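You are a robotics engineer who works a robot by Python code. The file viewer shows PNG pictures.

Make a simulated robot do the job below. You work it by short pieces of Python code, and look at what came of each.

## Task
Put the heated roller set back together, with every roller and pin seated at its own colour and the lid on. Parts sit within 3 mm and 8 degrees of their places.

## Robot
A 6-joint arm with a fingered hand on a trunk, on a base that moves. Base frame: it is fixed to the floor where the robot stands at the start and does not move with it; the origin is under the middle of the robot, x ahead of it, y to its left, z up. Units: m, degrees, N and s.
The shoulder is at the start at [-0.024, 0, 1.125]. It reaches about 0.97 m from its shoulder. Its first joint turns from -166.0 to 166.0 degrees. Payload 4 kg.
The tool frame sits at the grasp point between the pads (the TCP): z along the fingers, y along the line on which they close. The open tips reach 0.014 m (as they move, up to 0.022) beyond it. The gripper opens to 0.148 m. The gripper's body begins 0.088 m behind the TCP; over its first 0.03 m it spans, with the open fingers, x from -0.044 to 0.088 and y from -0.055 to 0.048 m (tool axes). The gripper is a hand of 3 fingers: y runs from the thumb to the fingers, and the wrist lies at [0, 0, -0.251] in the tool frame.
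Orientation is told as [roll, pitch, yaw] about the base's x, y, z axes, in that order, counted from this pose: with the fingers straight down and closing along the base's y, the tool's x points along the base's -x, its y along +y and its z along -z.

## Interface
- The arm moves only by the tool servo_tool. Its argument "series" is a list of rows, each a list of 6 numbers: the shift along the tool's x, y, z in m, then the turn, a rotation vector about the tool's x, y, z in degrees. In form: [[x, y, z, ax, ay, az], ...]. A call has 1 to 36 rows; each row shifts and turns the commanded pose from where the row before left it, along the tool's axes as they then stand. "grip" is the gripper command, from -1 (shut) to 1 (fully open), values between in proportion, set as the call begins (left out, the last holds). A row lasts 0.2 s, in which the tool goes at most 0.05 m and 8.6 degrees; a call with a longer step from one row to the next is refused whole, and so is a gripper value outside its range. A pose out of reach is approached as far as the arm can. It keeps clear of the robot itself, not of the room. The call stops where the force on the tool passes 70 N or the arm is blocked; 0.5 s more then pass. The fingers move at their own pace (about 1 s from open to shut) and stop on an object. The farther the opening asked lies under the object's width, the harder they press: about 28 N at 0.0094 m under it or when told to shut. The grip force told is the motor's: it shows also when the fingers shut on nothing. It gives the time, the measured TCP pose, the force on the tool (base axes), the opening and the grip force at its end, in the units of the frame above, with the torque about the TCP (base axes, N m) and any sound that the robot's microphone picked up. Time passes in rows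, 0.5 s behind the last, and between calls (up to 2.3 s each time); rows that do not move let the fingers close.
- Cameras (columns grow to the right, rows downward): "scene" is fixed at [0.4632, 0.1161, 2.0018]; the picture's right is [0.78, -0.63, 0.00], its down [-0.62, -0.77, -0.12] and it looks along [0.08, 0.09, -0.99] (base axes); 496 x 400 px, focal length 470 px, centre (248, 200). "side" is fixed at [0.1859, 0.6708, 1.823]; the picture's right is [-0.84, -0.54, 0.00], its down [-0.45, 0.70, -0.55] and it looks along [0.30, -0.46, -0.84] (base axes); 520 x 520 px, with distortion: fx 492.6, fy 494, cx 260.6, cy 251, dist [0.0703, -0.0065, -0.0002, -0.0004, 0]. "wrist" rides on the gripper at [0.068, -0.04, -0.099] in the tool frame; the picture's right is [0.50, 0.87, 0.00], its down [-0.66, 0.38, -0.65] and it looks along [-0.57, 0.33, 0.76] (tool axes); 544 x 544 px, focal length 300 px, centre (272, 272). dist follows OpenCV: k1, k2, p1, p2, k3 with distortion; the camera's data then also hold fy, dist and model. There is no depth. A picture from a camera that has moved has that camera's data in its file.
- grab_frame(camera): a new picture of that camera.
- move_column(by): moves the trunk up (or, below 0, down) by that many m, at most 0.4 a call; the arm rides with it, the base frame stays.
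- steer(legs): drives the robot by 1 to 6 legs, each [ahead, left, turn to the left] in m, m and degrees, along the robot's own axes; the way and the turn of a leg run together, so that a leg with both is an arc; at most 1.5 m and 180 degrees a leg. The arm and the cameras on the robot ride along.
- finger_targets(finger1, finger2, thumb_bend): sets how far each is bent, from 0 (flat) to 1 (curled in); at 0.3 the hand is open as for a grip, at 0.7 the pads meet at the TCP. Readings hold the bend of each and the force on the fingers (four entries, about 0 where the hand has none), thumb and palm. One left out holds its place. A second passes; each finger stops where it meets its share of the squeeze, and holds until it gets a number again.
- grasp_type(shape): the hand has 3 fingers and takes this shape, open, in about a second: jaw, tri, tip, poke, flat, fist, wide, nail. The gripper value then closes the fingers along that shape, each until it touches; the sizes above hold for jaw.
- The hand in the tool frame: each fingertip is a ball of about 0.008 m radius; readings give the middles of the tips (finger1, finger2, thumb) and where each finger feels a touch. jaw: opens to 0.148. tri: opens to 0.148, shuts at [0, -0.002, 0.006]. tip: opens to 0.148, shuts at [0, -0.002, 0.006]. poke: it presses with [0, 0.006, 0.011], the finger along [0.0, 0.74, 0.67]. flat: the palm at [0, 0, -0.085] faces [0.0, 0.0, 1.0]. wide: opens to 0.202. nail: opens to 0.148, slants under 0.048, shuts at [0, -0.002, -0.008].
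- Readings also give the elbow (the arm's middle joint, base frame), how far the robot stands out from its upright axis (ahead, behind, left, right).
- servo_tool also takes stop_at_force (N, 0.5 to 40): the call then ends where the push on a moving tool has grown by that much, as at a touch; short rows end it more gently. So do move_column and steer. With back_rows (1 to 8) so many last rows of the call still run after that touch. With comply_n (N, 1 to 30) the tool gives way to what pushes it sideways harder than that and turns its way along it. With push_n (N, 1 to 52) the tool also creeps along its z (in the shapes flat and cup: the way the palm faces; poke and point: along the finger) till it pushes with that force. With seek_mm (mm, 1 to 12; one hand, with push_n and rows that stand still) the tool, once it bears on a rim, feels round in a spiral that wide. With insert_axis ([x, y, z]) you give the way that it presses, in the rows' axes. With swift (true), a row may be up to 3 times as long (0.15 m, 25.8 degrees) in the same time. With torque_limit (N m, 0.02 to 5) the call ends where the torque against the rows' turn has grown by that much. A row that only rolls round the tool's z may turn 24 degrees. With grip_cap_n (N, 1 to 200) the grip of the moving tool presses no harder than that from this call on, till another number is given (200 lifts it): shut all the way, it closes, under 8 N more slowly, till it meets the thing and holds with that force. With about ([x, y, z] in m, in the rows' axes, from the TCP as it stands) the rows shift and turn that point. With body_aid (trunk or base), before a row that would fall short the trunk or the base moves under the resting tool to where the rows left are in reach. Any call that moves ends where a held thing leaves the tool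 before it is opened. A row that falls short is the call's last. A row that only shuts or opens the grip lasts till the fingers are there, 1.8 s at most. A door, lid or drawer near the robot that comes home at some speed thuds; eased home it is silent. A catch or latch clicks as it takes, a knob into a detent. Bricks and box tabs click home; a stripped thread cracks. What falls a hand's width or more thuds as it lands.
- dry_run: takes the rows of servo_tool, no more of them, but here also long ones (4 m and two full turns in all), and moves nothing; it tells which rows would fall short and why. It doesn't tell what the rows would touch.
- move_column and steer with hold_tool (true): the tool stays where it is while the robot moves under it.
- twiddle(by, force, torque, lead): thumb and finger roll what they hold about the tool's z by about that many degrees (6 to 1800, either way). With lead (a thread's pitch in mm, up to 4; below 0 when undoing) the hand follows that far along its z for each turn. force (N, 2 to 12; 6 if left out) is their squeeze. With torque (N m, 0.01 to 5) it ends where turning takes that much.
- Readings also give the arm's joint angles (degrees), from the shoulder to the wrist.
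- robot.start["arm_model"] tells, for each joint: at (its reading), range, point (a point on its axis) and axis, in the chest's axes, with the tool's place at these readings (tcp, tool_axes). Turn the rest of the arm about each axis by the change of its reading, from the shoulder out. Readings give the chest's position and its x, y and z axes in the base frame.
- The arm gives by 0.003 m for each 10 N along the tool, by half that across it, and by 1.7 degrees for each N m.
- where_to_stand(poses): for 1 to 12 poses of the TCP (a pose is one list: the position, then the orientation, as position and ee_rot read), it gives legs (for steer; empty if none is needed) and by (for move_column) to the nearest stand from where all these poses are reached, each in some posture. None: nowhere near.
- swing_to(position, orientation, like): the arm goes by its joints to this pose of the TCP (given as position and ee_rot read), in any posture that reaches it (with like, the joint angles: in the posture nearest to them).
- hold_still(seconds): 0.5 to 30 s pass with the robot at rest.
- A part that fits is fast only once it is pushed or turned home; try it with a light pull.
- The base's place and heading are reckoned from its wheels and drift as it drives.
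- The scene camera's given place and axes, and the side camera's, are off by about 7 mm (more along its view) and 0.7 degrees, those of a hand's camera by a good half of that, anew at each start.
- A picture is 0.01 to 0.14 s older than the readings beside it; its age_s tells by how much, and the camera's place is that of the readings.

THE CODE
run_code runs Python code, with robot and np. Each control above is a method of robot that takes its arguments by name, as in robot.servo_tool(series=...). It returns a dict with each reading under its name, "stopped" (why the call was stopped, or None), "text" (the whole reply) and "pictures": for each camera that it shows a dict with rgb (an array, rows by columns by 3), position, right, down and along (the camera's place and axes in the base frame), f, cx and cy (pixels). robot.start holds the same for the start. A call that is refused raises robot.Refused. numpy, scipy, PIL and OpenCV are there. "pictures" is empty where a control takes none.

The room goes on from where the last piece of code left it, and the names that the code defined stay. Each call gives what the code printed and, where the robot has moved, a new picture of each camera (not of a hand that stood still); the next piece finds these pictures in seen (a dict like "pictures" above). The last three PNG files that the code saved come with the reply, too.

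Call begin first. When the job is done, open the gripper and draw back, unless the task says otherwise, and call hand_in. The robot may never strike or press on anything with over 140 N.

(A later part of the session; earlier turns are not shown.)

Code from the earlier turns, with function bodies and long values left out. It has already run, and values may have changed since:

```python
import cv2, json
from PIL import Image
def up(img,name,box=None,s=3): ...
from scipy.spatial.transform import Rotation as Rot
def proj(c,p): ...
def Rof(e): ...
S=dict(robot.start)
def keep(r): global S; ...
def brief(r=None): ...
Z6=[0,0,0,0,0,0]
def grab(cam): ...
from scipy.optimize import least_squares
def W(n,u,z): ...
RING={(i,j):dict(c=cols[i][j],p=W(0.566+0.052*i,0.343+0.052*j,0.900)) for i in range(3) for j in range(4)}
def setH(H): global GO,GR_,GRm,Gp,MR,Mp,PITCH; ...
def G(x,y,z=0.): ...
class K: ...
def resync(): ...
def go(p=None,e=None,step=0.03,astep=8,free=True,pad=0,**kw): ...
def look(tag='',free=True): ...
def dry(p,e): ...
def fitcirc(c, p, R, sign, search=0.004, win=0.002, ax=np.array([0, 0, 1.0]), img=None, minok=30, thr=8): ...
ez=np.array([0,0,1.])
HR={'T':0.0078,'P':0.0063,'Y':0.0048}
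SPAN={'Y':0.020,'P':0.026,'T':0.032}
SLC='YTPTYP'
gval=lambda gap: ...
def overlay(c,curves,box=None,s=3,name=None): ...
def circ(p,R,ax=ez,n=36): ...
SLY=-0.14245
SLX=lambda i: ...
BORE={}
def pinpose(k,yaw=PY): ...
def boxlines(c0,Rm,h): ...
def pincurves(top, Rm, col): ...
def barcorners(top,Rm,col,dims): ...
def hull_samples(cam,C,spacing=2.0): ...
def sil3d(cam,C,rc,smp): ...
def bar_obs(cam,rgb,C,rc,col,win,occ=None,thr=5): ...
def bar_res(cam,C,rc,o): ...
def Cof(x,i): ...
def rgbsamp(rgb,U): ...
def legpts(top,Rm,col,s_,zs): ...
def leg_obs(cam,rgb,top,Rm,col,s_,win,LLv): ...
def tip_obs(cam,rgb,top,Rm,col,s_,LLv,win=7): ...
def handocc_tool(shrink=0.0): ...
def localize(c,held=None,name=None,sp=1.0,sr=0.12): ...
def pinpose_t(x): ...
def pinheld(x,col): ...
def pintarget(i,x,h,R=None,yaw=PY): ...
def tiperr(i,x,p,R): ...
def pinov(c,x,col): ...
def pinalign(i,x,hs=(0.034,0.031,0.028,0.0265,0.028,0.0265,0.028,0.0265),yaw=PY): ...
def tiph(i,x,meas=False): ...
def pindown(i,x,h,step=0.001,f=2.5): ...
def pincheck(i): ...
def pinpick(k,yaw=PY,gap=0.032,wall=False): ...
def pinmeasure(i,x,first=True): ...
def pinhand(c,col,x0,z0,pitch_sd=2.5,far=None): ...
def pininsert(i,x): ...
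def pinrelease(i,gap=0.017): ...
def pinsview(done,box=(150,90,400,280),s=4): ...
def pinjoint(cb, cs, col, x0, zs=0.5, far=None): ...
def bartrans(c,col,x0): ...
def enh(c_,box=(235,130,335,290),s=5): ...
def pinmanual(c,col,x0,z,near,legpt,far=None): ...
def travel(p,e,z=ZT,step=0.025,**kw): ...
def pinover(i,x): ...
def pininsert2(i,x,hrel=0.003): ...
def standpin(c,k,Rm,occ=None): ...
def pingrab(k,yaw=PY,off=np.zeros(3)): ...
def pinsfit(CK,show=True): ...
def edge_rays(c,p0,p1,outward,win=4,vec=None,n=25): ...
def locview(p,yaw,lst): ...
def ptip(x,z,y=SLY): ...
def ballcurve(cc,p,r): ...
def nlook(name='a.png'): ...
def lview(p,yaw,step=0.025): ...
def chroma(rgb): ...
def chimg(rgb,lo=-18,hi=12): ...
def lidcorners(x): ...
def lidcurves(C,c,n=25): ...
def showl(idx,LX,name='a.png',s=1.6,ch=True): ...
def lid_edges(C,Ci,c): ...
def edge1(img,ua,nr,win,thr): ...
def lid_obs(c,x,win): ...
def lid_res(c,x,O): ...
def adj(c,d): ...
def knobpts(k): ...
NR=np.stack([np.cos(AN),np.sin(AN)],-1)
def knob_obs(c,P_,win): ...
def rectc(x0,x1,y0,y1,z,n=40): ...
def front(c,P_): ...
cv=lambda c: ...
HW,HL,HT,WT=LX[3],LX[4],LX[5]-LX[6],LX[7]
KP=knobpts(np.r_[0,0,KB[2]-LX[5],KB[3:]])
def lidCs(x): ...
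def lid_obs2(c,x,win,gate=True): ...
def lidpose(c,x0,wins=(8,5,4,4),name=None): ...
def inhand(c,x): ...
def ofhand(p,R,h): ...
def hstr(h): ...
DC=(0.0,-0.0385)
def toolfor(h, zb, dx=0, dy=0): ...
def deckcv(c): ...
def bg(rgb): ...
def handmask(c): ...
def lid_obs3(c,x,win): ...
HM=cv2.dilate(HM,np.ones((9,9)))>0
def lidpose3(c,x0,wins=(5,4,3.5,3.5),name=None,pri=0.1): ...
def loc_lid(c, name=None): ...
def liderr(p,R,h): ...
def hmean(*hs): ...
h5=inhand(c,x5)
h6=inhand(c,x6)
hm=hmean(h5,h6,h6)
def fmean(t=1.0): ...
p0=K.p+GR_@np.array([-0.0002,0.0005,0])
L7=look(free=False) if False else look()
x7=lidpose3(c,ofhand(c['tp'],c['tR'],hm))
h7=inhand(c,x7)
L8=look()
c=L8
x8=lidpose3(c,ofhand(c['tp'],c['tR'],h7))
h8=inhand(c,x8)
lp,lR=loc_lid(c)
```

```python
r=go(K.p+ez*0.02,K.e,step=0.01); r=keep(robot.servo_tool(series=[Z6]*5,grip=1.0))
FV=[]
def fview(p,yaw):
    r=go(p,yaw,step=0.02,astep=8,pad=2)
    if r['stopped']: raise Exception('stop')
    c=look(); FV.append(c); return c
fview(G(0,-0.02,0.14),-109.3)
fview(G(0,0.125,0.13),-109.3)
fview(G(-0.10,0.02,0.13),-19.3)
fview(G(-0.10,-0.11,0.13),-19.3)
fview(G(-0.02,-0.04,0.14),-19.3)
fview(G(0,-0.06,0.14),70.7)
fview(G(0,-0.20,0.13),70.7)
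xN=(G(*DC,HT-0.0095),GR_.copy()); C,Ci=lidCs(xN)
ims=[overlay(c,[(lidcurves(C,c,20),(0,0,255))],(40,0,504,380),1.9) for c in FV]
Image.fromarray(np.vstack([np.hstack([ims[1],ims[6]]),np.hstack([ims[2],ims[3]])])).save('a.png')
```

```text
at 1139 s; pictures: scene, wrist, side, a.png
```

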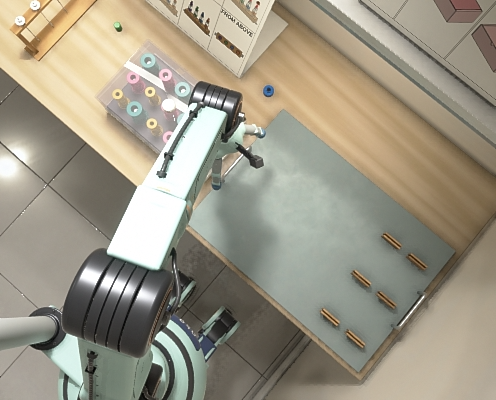

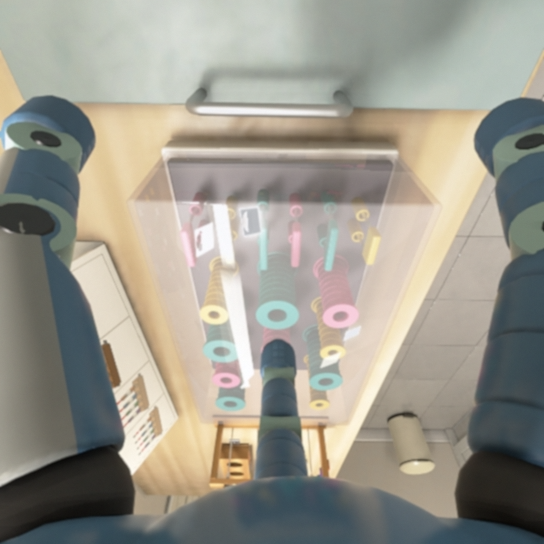

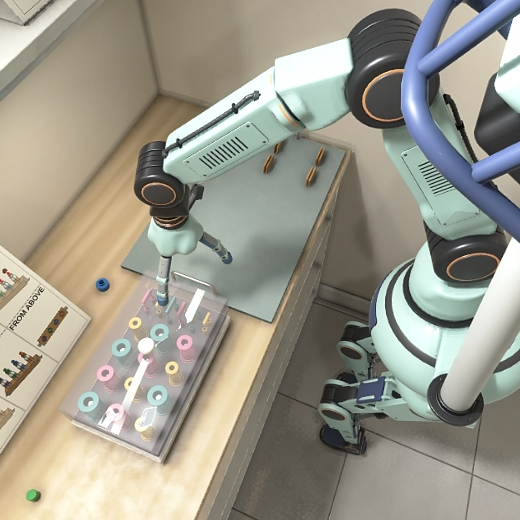

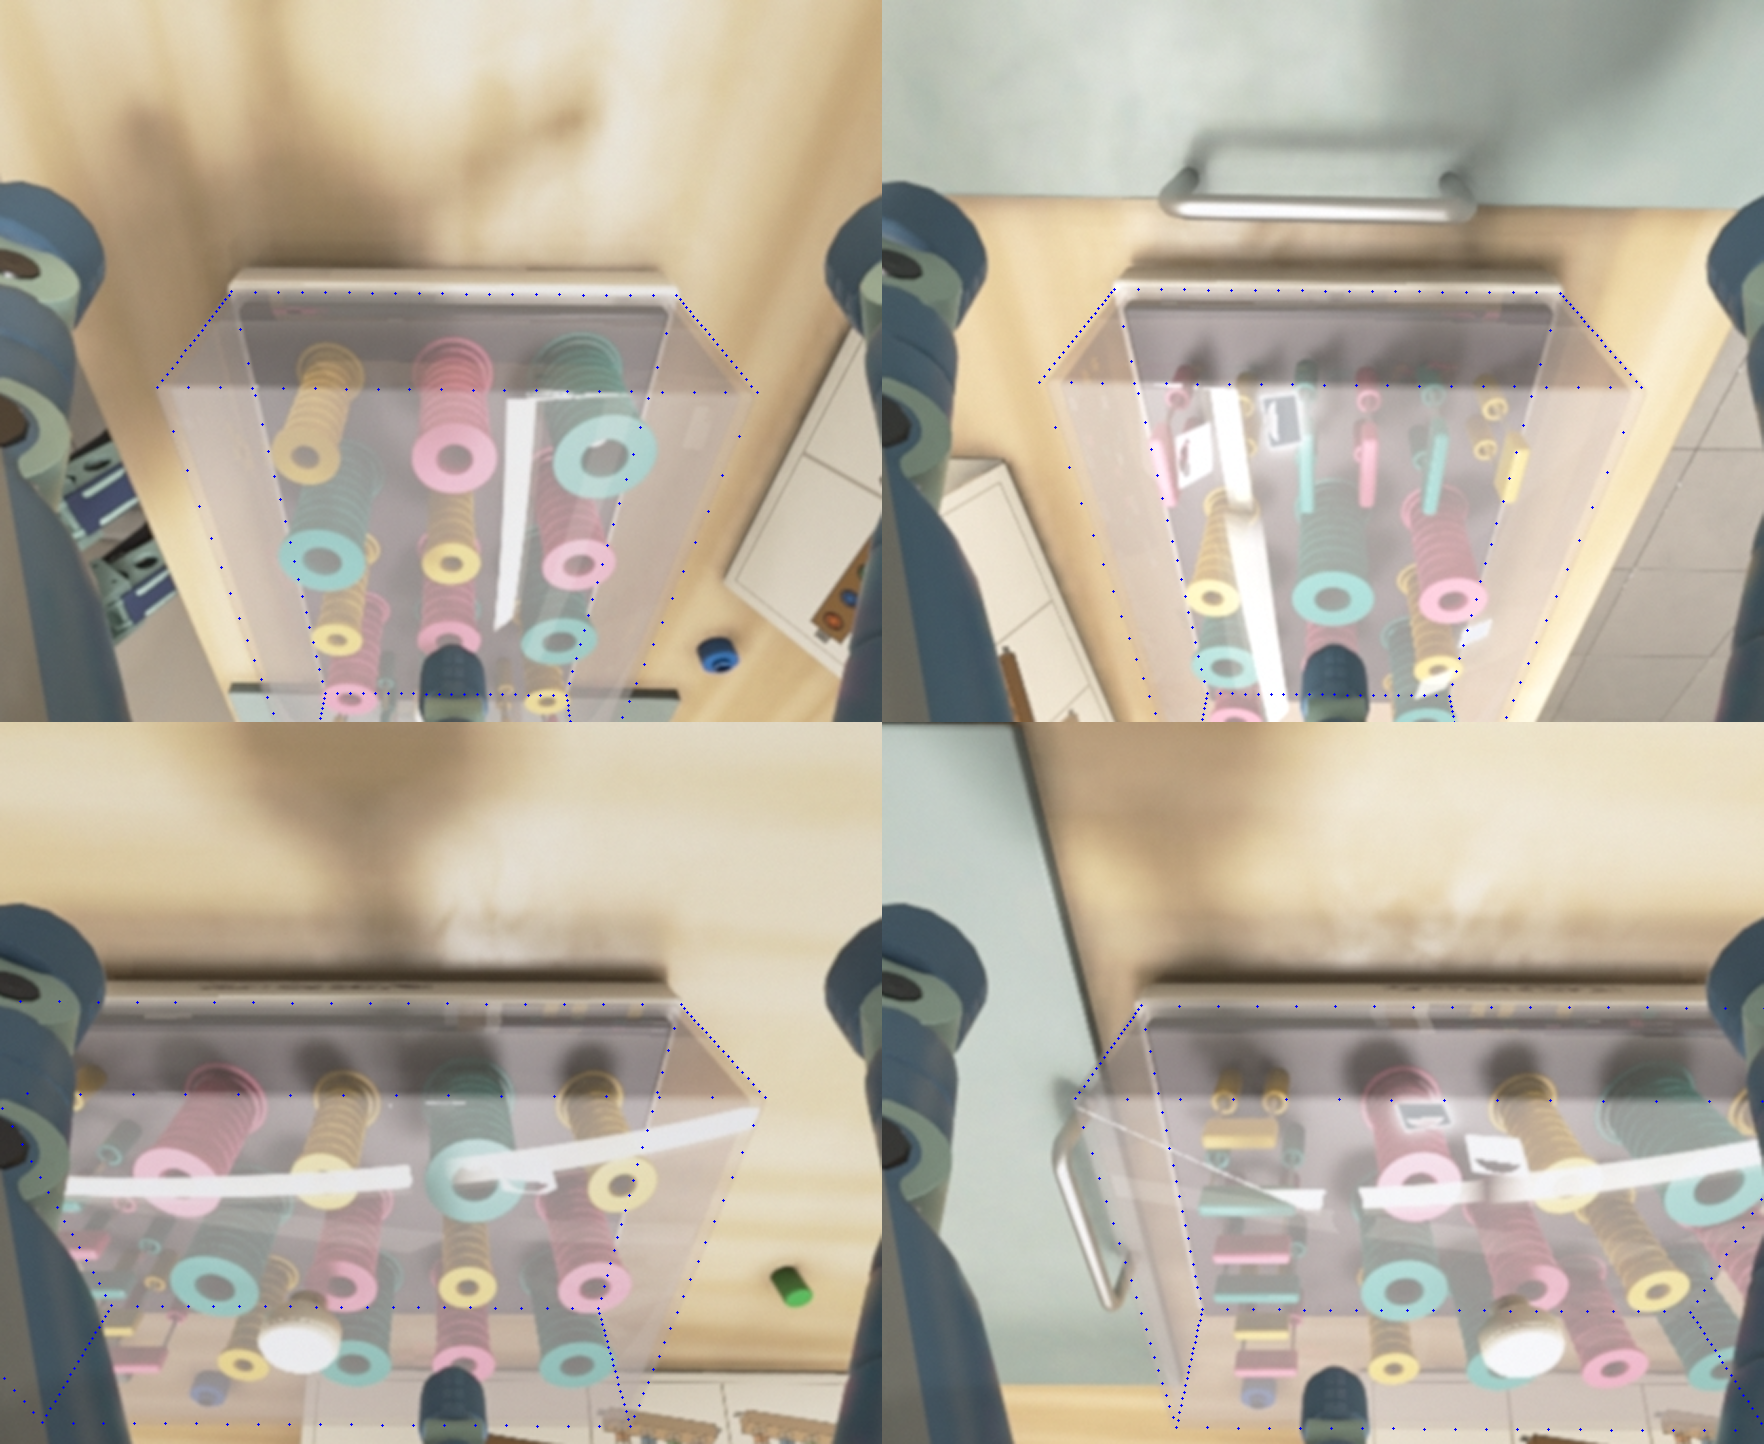

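```python
HM0=HM.copy()
HM=np.zeros((544,544),np.uint8)
cv2.fillPoly(HM,[np.array([(0,92),(60,92),(100,125),(80,265),(128,440),(138,544),(0,544)]),np.array([(544,95),(490,100),(468,140),(500,260),(470,440),(450,544),(544,544)]),np.array([(256,335),(302,335),(312,480),(450,544),(130,544),(250,480)])],1); HM=cv2.dilate(HM,np.ones((7,7)))>0
def loc2(c):
    z=np.zeros(6)
    for it in range(3):
        cc=adj(c,z); A_=[];U_=[]
        for k,p in BORE.items():
            col=RING[k]['c']
            if (p-cc['position'])@cc['along']<0.04 or np.linalg.norm(p-cc['position'])>0.3: continue
            u=proj(cc,circ(p,HR[col]+0.002,n=8)).astype(int)
            if u.min()<2 or u.max()>542 or HM[u[:,1],u[:,0]].any(): continue
            f=fitcirc(cc,p,HR[col],1,search=0.002 if it==0 else 0,minok=45,thr=5,win=0.002)
            if f and f[3]<0.2 and abs(f[1]-HR[col])<0.0009: A_.append(p);U_.append(proj(cc,f[0])[0])
        A_=np.array(A_);U_=np.array(U_)
        s=least_squares(lambda z:np.r_[(proj(adj(c,z),A_)-U_).ravel(),0.25*z/[1,1,1,.1,.1,.1]],z,loss='soft_l1',f_scale=0.3); z=s.x
    print('loc',z.round(2),'bores',len(A_),'res px',np.abs(s.fun[:-6]).max().round(2))
    cc=adj(c,z); cc['tp']=c['tp']+z[:3]/1000; cc['tR']=Rot.from_rotvec(z[3:]/57.3).as_matrix()@c['tR']; return cc
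FA=[loc2(c) for c in FV]
z=np.zeros(6); X=lambda z:(xN[0]+GR_@z[:3]/1000,GR_@Rot.from_rotvec(z[3:]/57.3).as_matrix())
KV=[0,2,3,4,5]
for win in (5,4,3):
    x=X(z); OO=[[o for o in lid_obs3(c,x,win) if o[0]=='o'] for c in FA]; KO=[knob_obs(FA[j],KP@x[1].T+x[0],win) for j in KV]
    fk=lambda z:np.concatenate([((proj(FA[j],KP@X(z)[1].T+X(z)[0])@NR.T).max(0)-o[0])[o[1]] for j,o in zip(KV,KO)])
    fe=lambda z:np.concatenate([lid_res(c,X(z),O) for c,O in zip(FA,OO)])
    s=least_squares(lambda z:np.r_[fk(z),0.5*fe(z)],z,loss='cauchy',f_scale=0.4); z=s.x
print('lid off: x,y,z mm / roll,pitch,yaw deg',z.round(2),np.median(np.abs(fk(z))).round(2),np.median(np.abs(fe(z))).round(2))
sk=least_squares(lambda t:fk(np.r_[t,0,0,0]),z[:3],loss='cauchy',f_scale=0.4); print('knob only',sk.x.round(2))
# pins as measured before the lid went on, drawn over the new pictures
PX={0:(-2.4,-0.6,1.5),1:(2,0.14,1.5),2:(1.5,-0.85,2.6),3:(-1.4,-0.16,1.9),4:(-2.2,0.3,2.7),5:(1.45,0.7,1.7)}
def pincv(c):
    out=[]
    for i,col in enumerate(SLC):
        t=G(SLX(i),SLY,0.0545)+GR_@np.array(PX[i])/1000; L_=SPAN[col]/2+0.003
        out.append((np.array([t+GR_@np.array([sx*0.003,yy,-0.001]) for sx in (-1,1) for yy in np.linspace(-L_,L_,7)]),(0,0,0)))
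    return out
Image.fromarray(np.vstack([overlay(FA[6],pincv(FA[6]),(160,170,400,290),6),overlay(FA[3],pincv(FA[3]),(130,160,370,360),6)])).save('a.png')
```

```text
loc [-0.28  0.21 -0.05  0.    0.02 -0.13] bores 9 res px 0.45
loc [ 0.27  0.6  -0.52 -0.07 -0.03 -0.03] bores 8 res px 0.63
loc [-0.65  0.23 -0.03  0.04  0.07 -0.01] bores 9 res px 0.43
loc [-0.07  0.95 -0.29  0.01  0.01 -0.01] bores 3 res px 0.49
loc [-0.56 -0.38 -0.14 -0.01 -0.02 -0.03] bores 11 res px 1.14
loc [ 0.6   0.47  0.3  -0.08 -0.12  0.07] bores 11 res px 0.56
loc [ 0.23 -0.25  0.06 -0.    0.01 -0.02] bores 3 res px 0.11
lid off: x,y,z mm / roll,pitch,yaw deg [-0.66  0.34 -0.05 -0.13  0.31 -0.3 ] 0.46 0.69
knob only [-0.74  0.3   0.31]
at 1139 s; pictures: a.png
```

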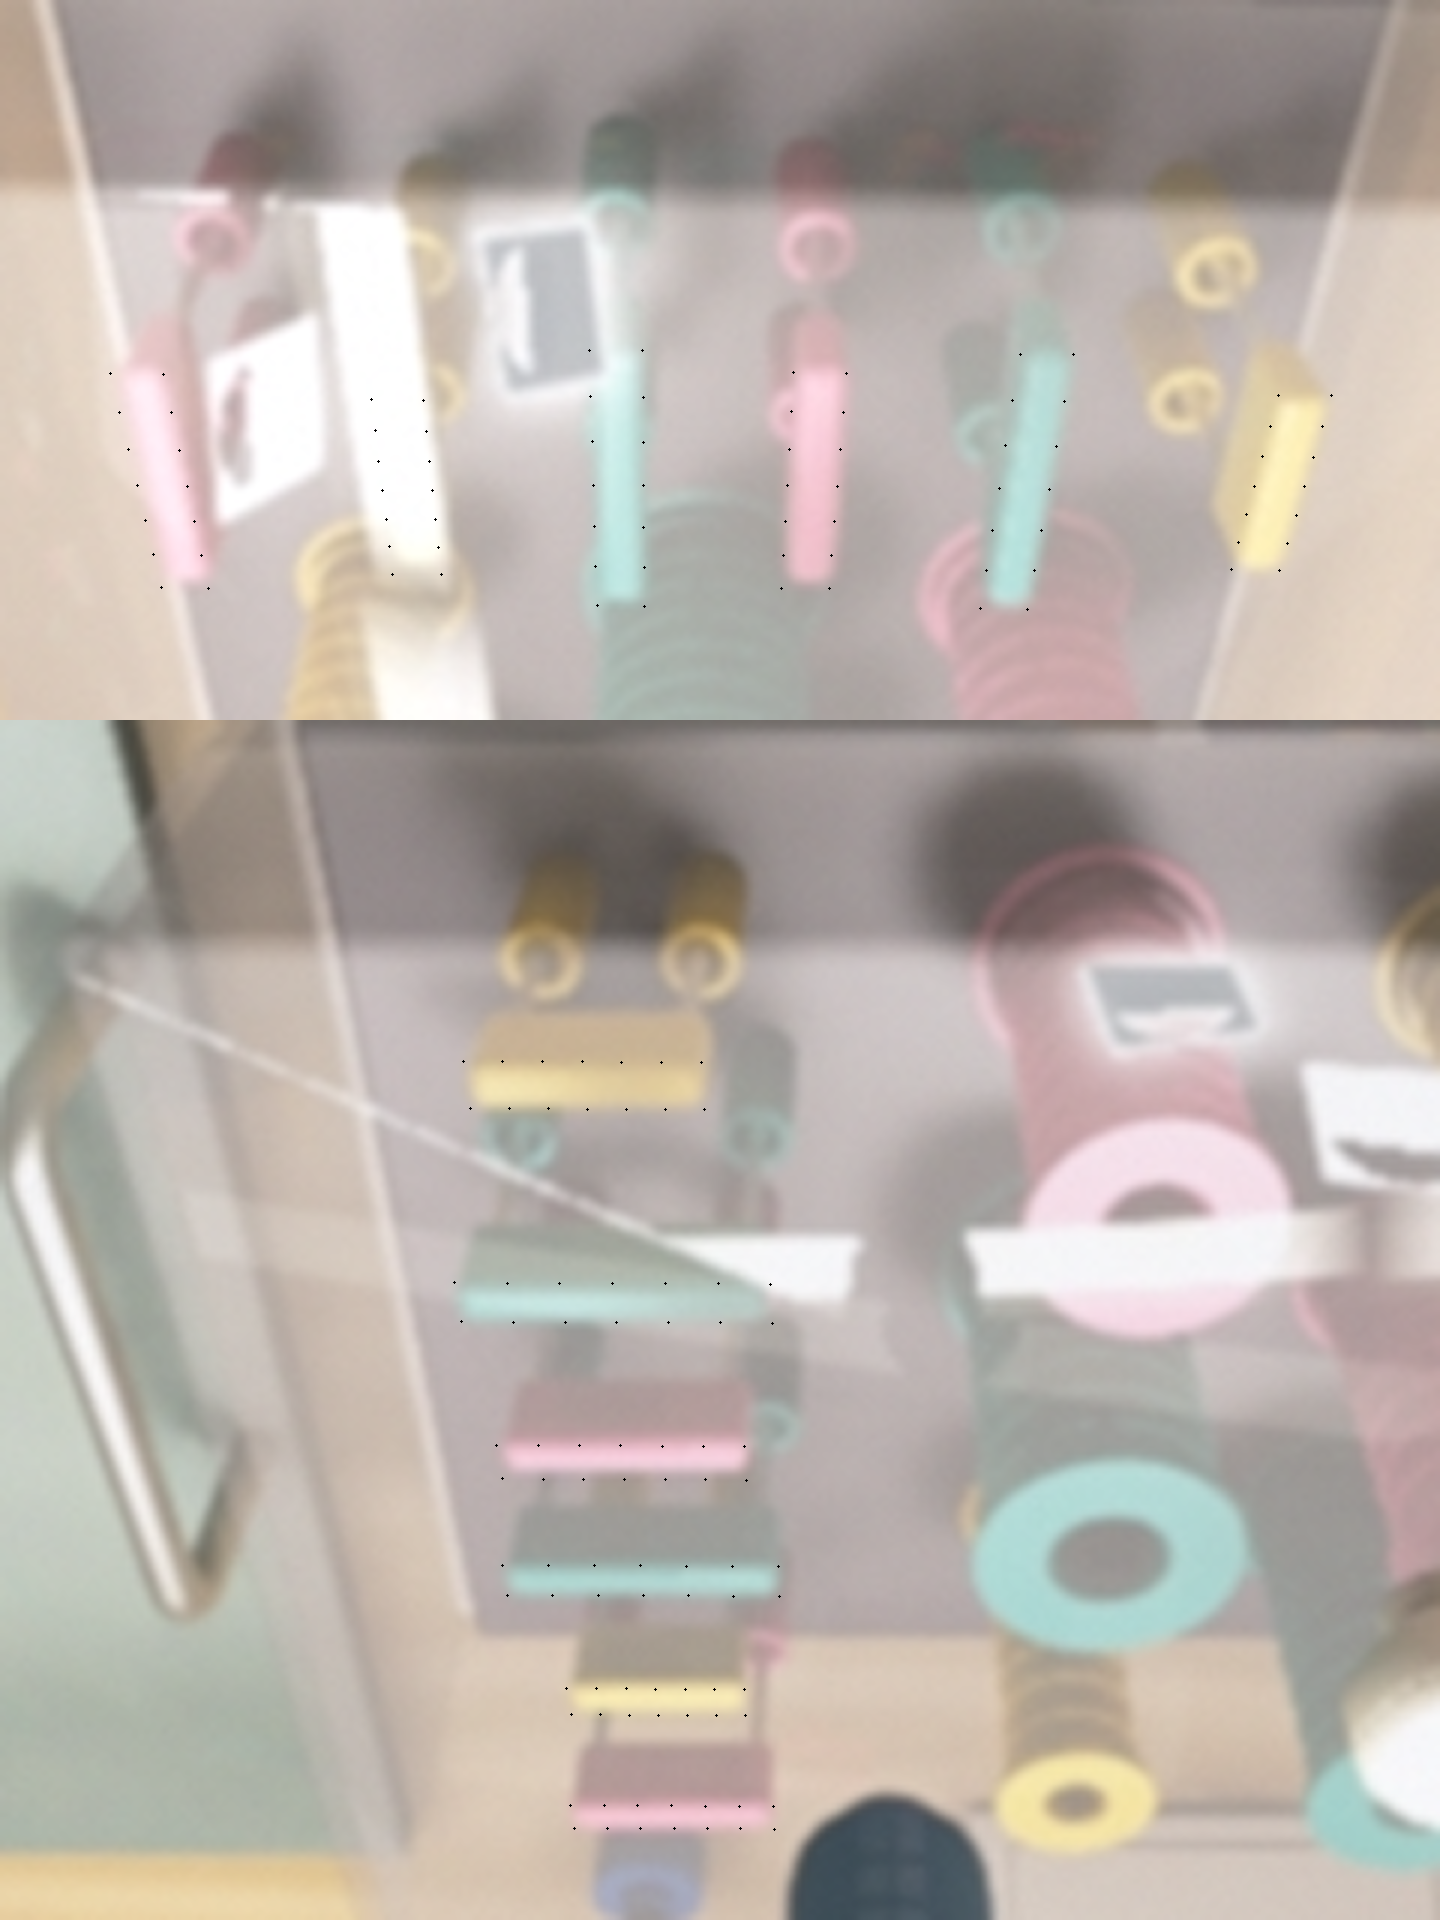

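```python
r=go([K.p[0],K.p[1],1.10],K.e,step=0.015)
tp=W(0.56,0.05,1.12); print(dry(tp,20))
r=go(tp,20,step=0.025,pad=3); brief()
r=keep(robot.hold_still(seconds=3))
a=grab('scene');b=grab('side')
up(a['rgb'],'a.png',None,2);up(b['rgb'],'b.png',(20,240,280,520),4)
```

```text
every row is in reach
fingertips at the last pose, as now bent (base frame): [[0.461, 0.164, 1.115], [0.594, 0.213, 1.114], [0.569, 0.073, 1.114]]
t 1143.8 p [0.541, 0.1504, 1.1208] e [0.2, 0.0, 20.0] F [-0.1, -0.5, 0.5] T [-0.01, 0.04, 0.04] gap 0.1481 gf 0.0 stop None
at 1147 s; pictures: scene, wrist, side, a.png, b.png
```

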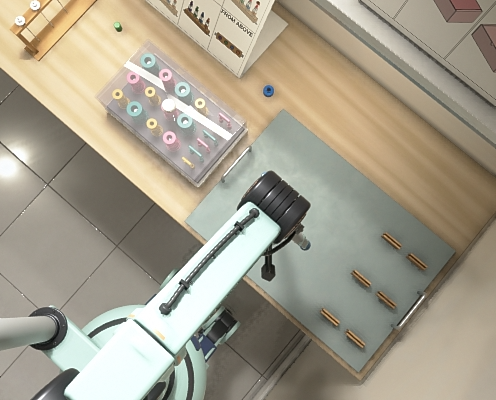

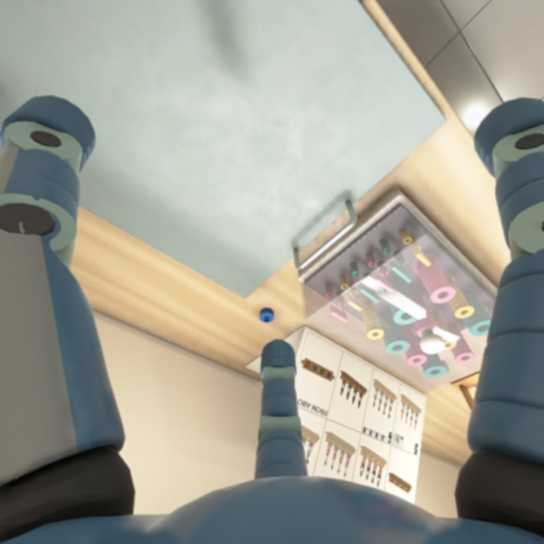

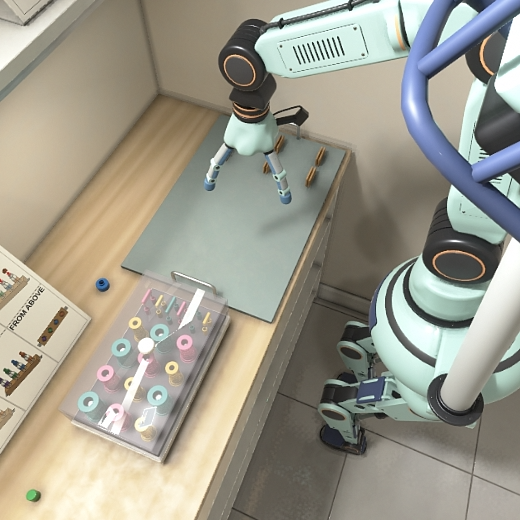

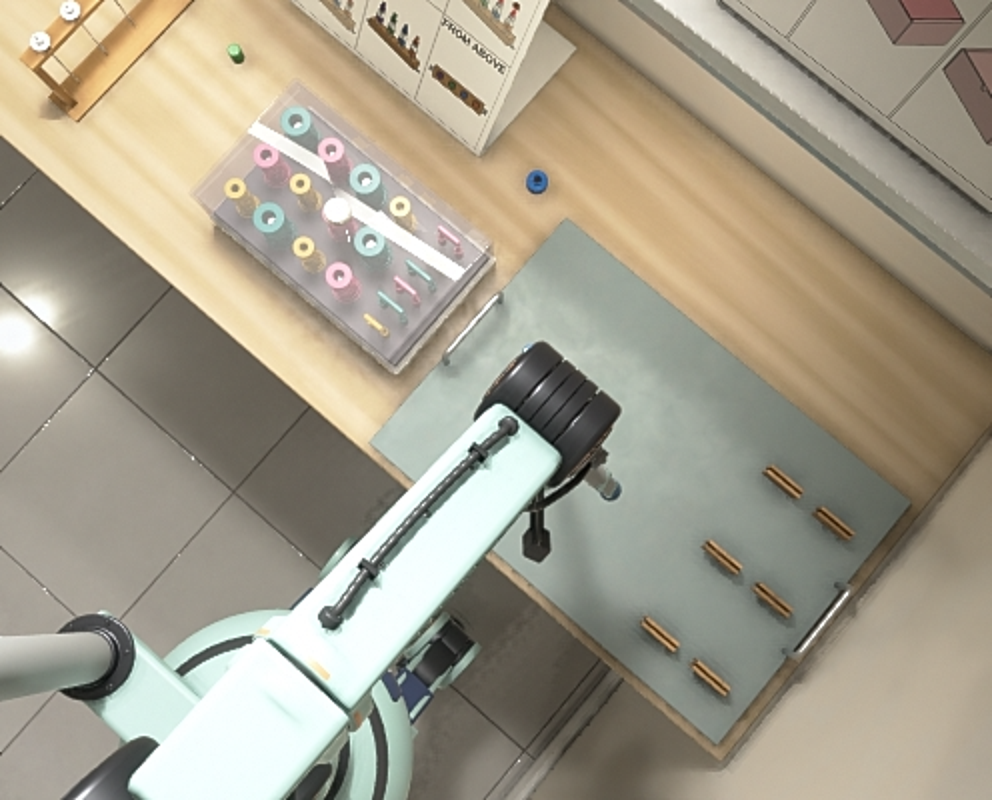

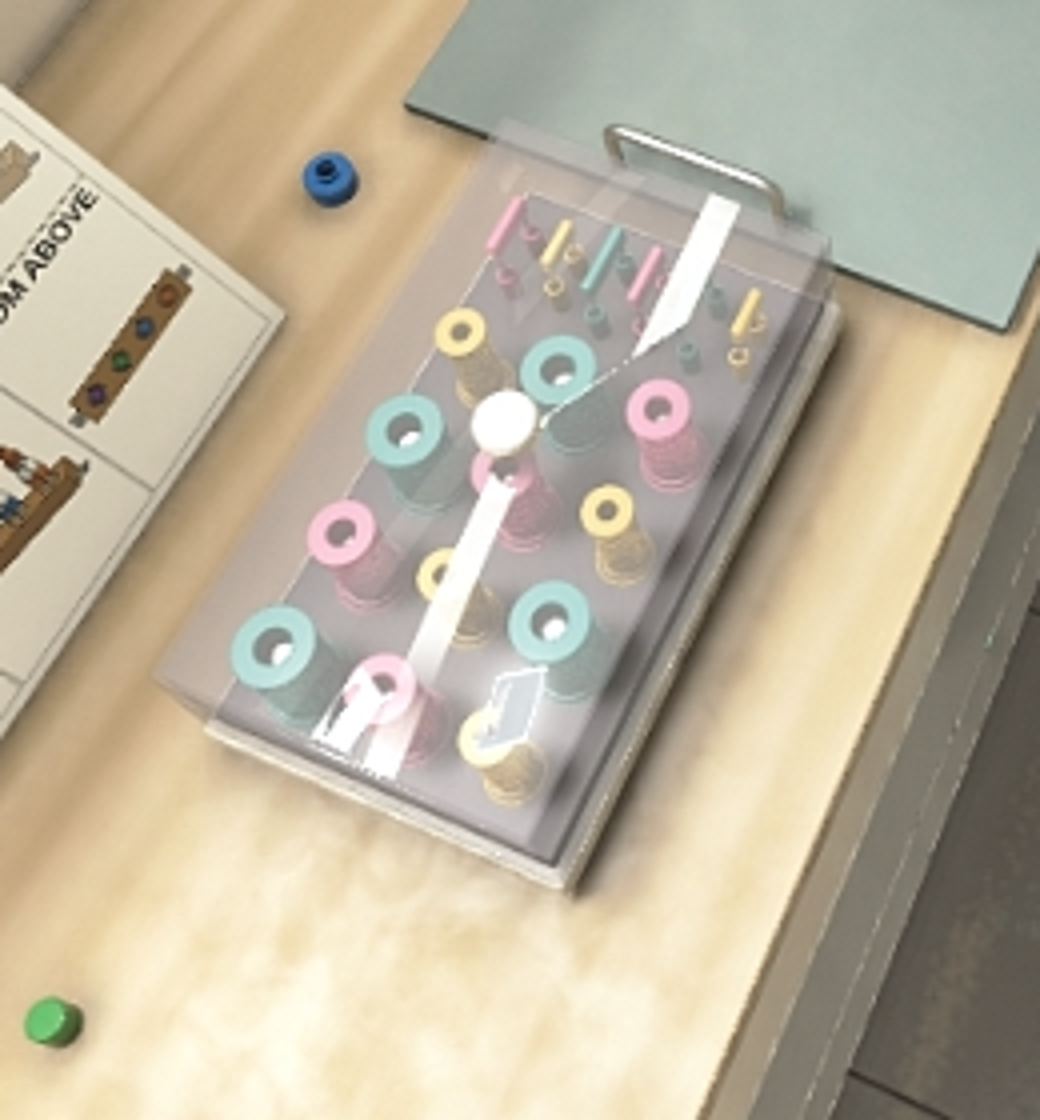

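Request:
hand_in()

```text
Handed in.
```

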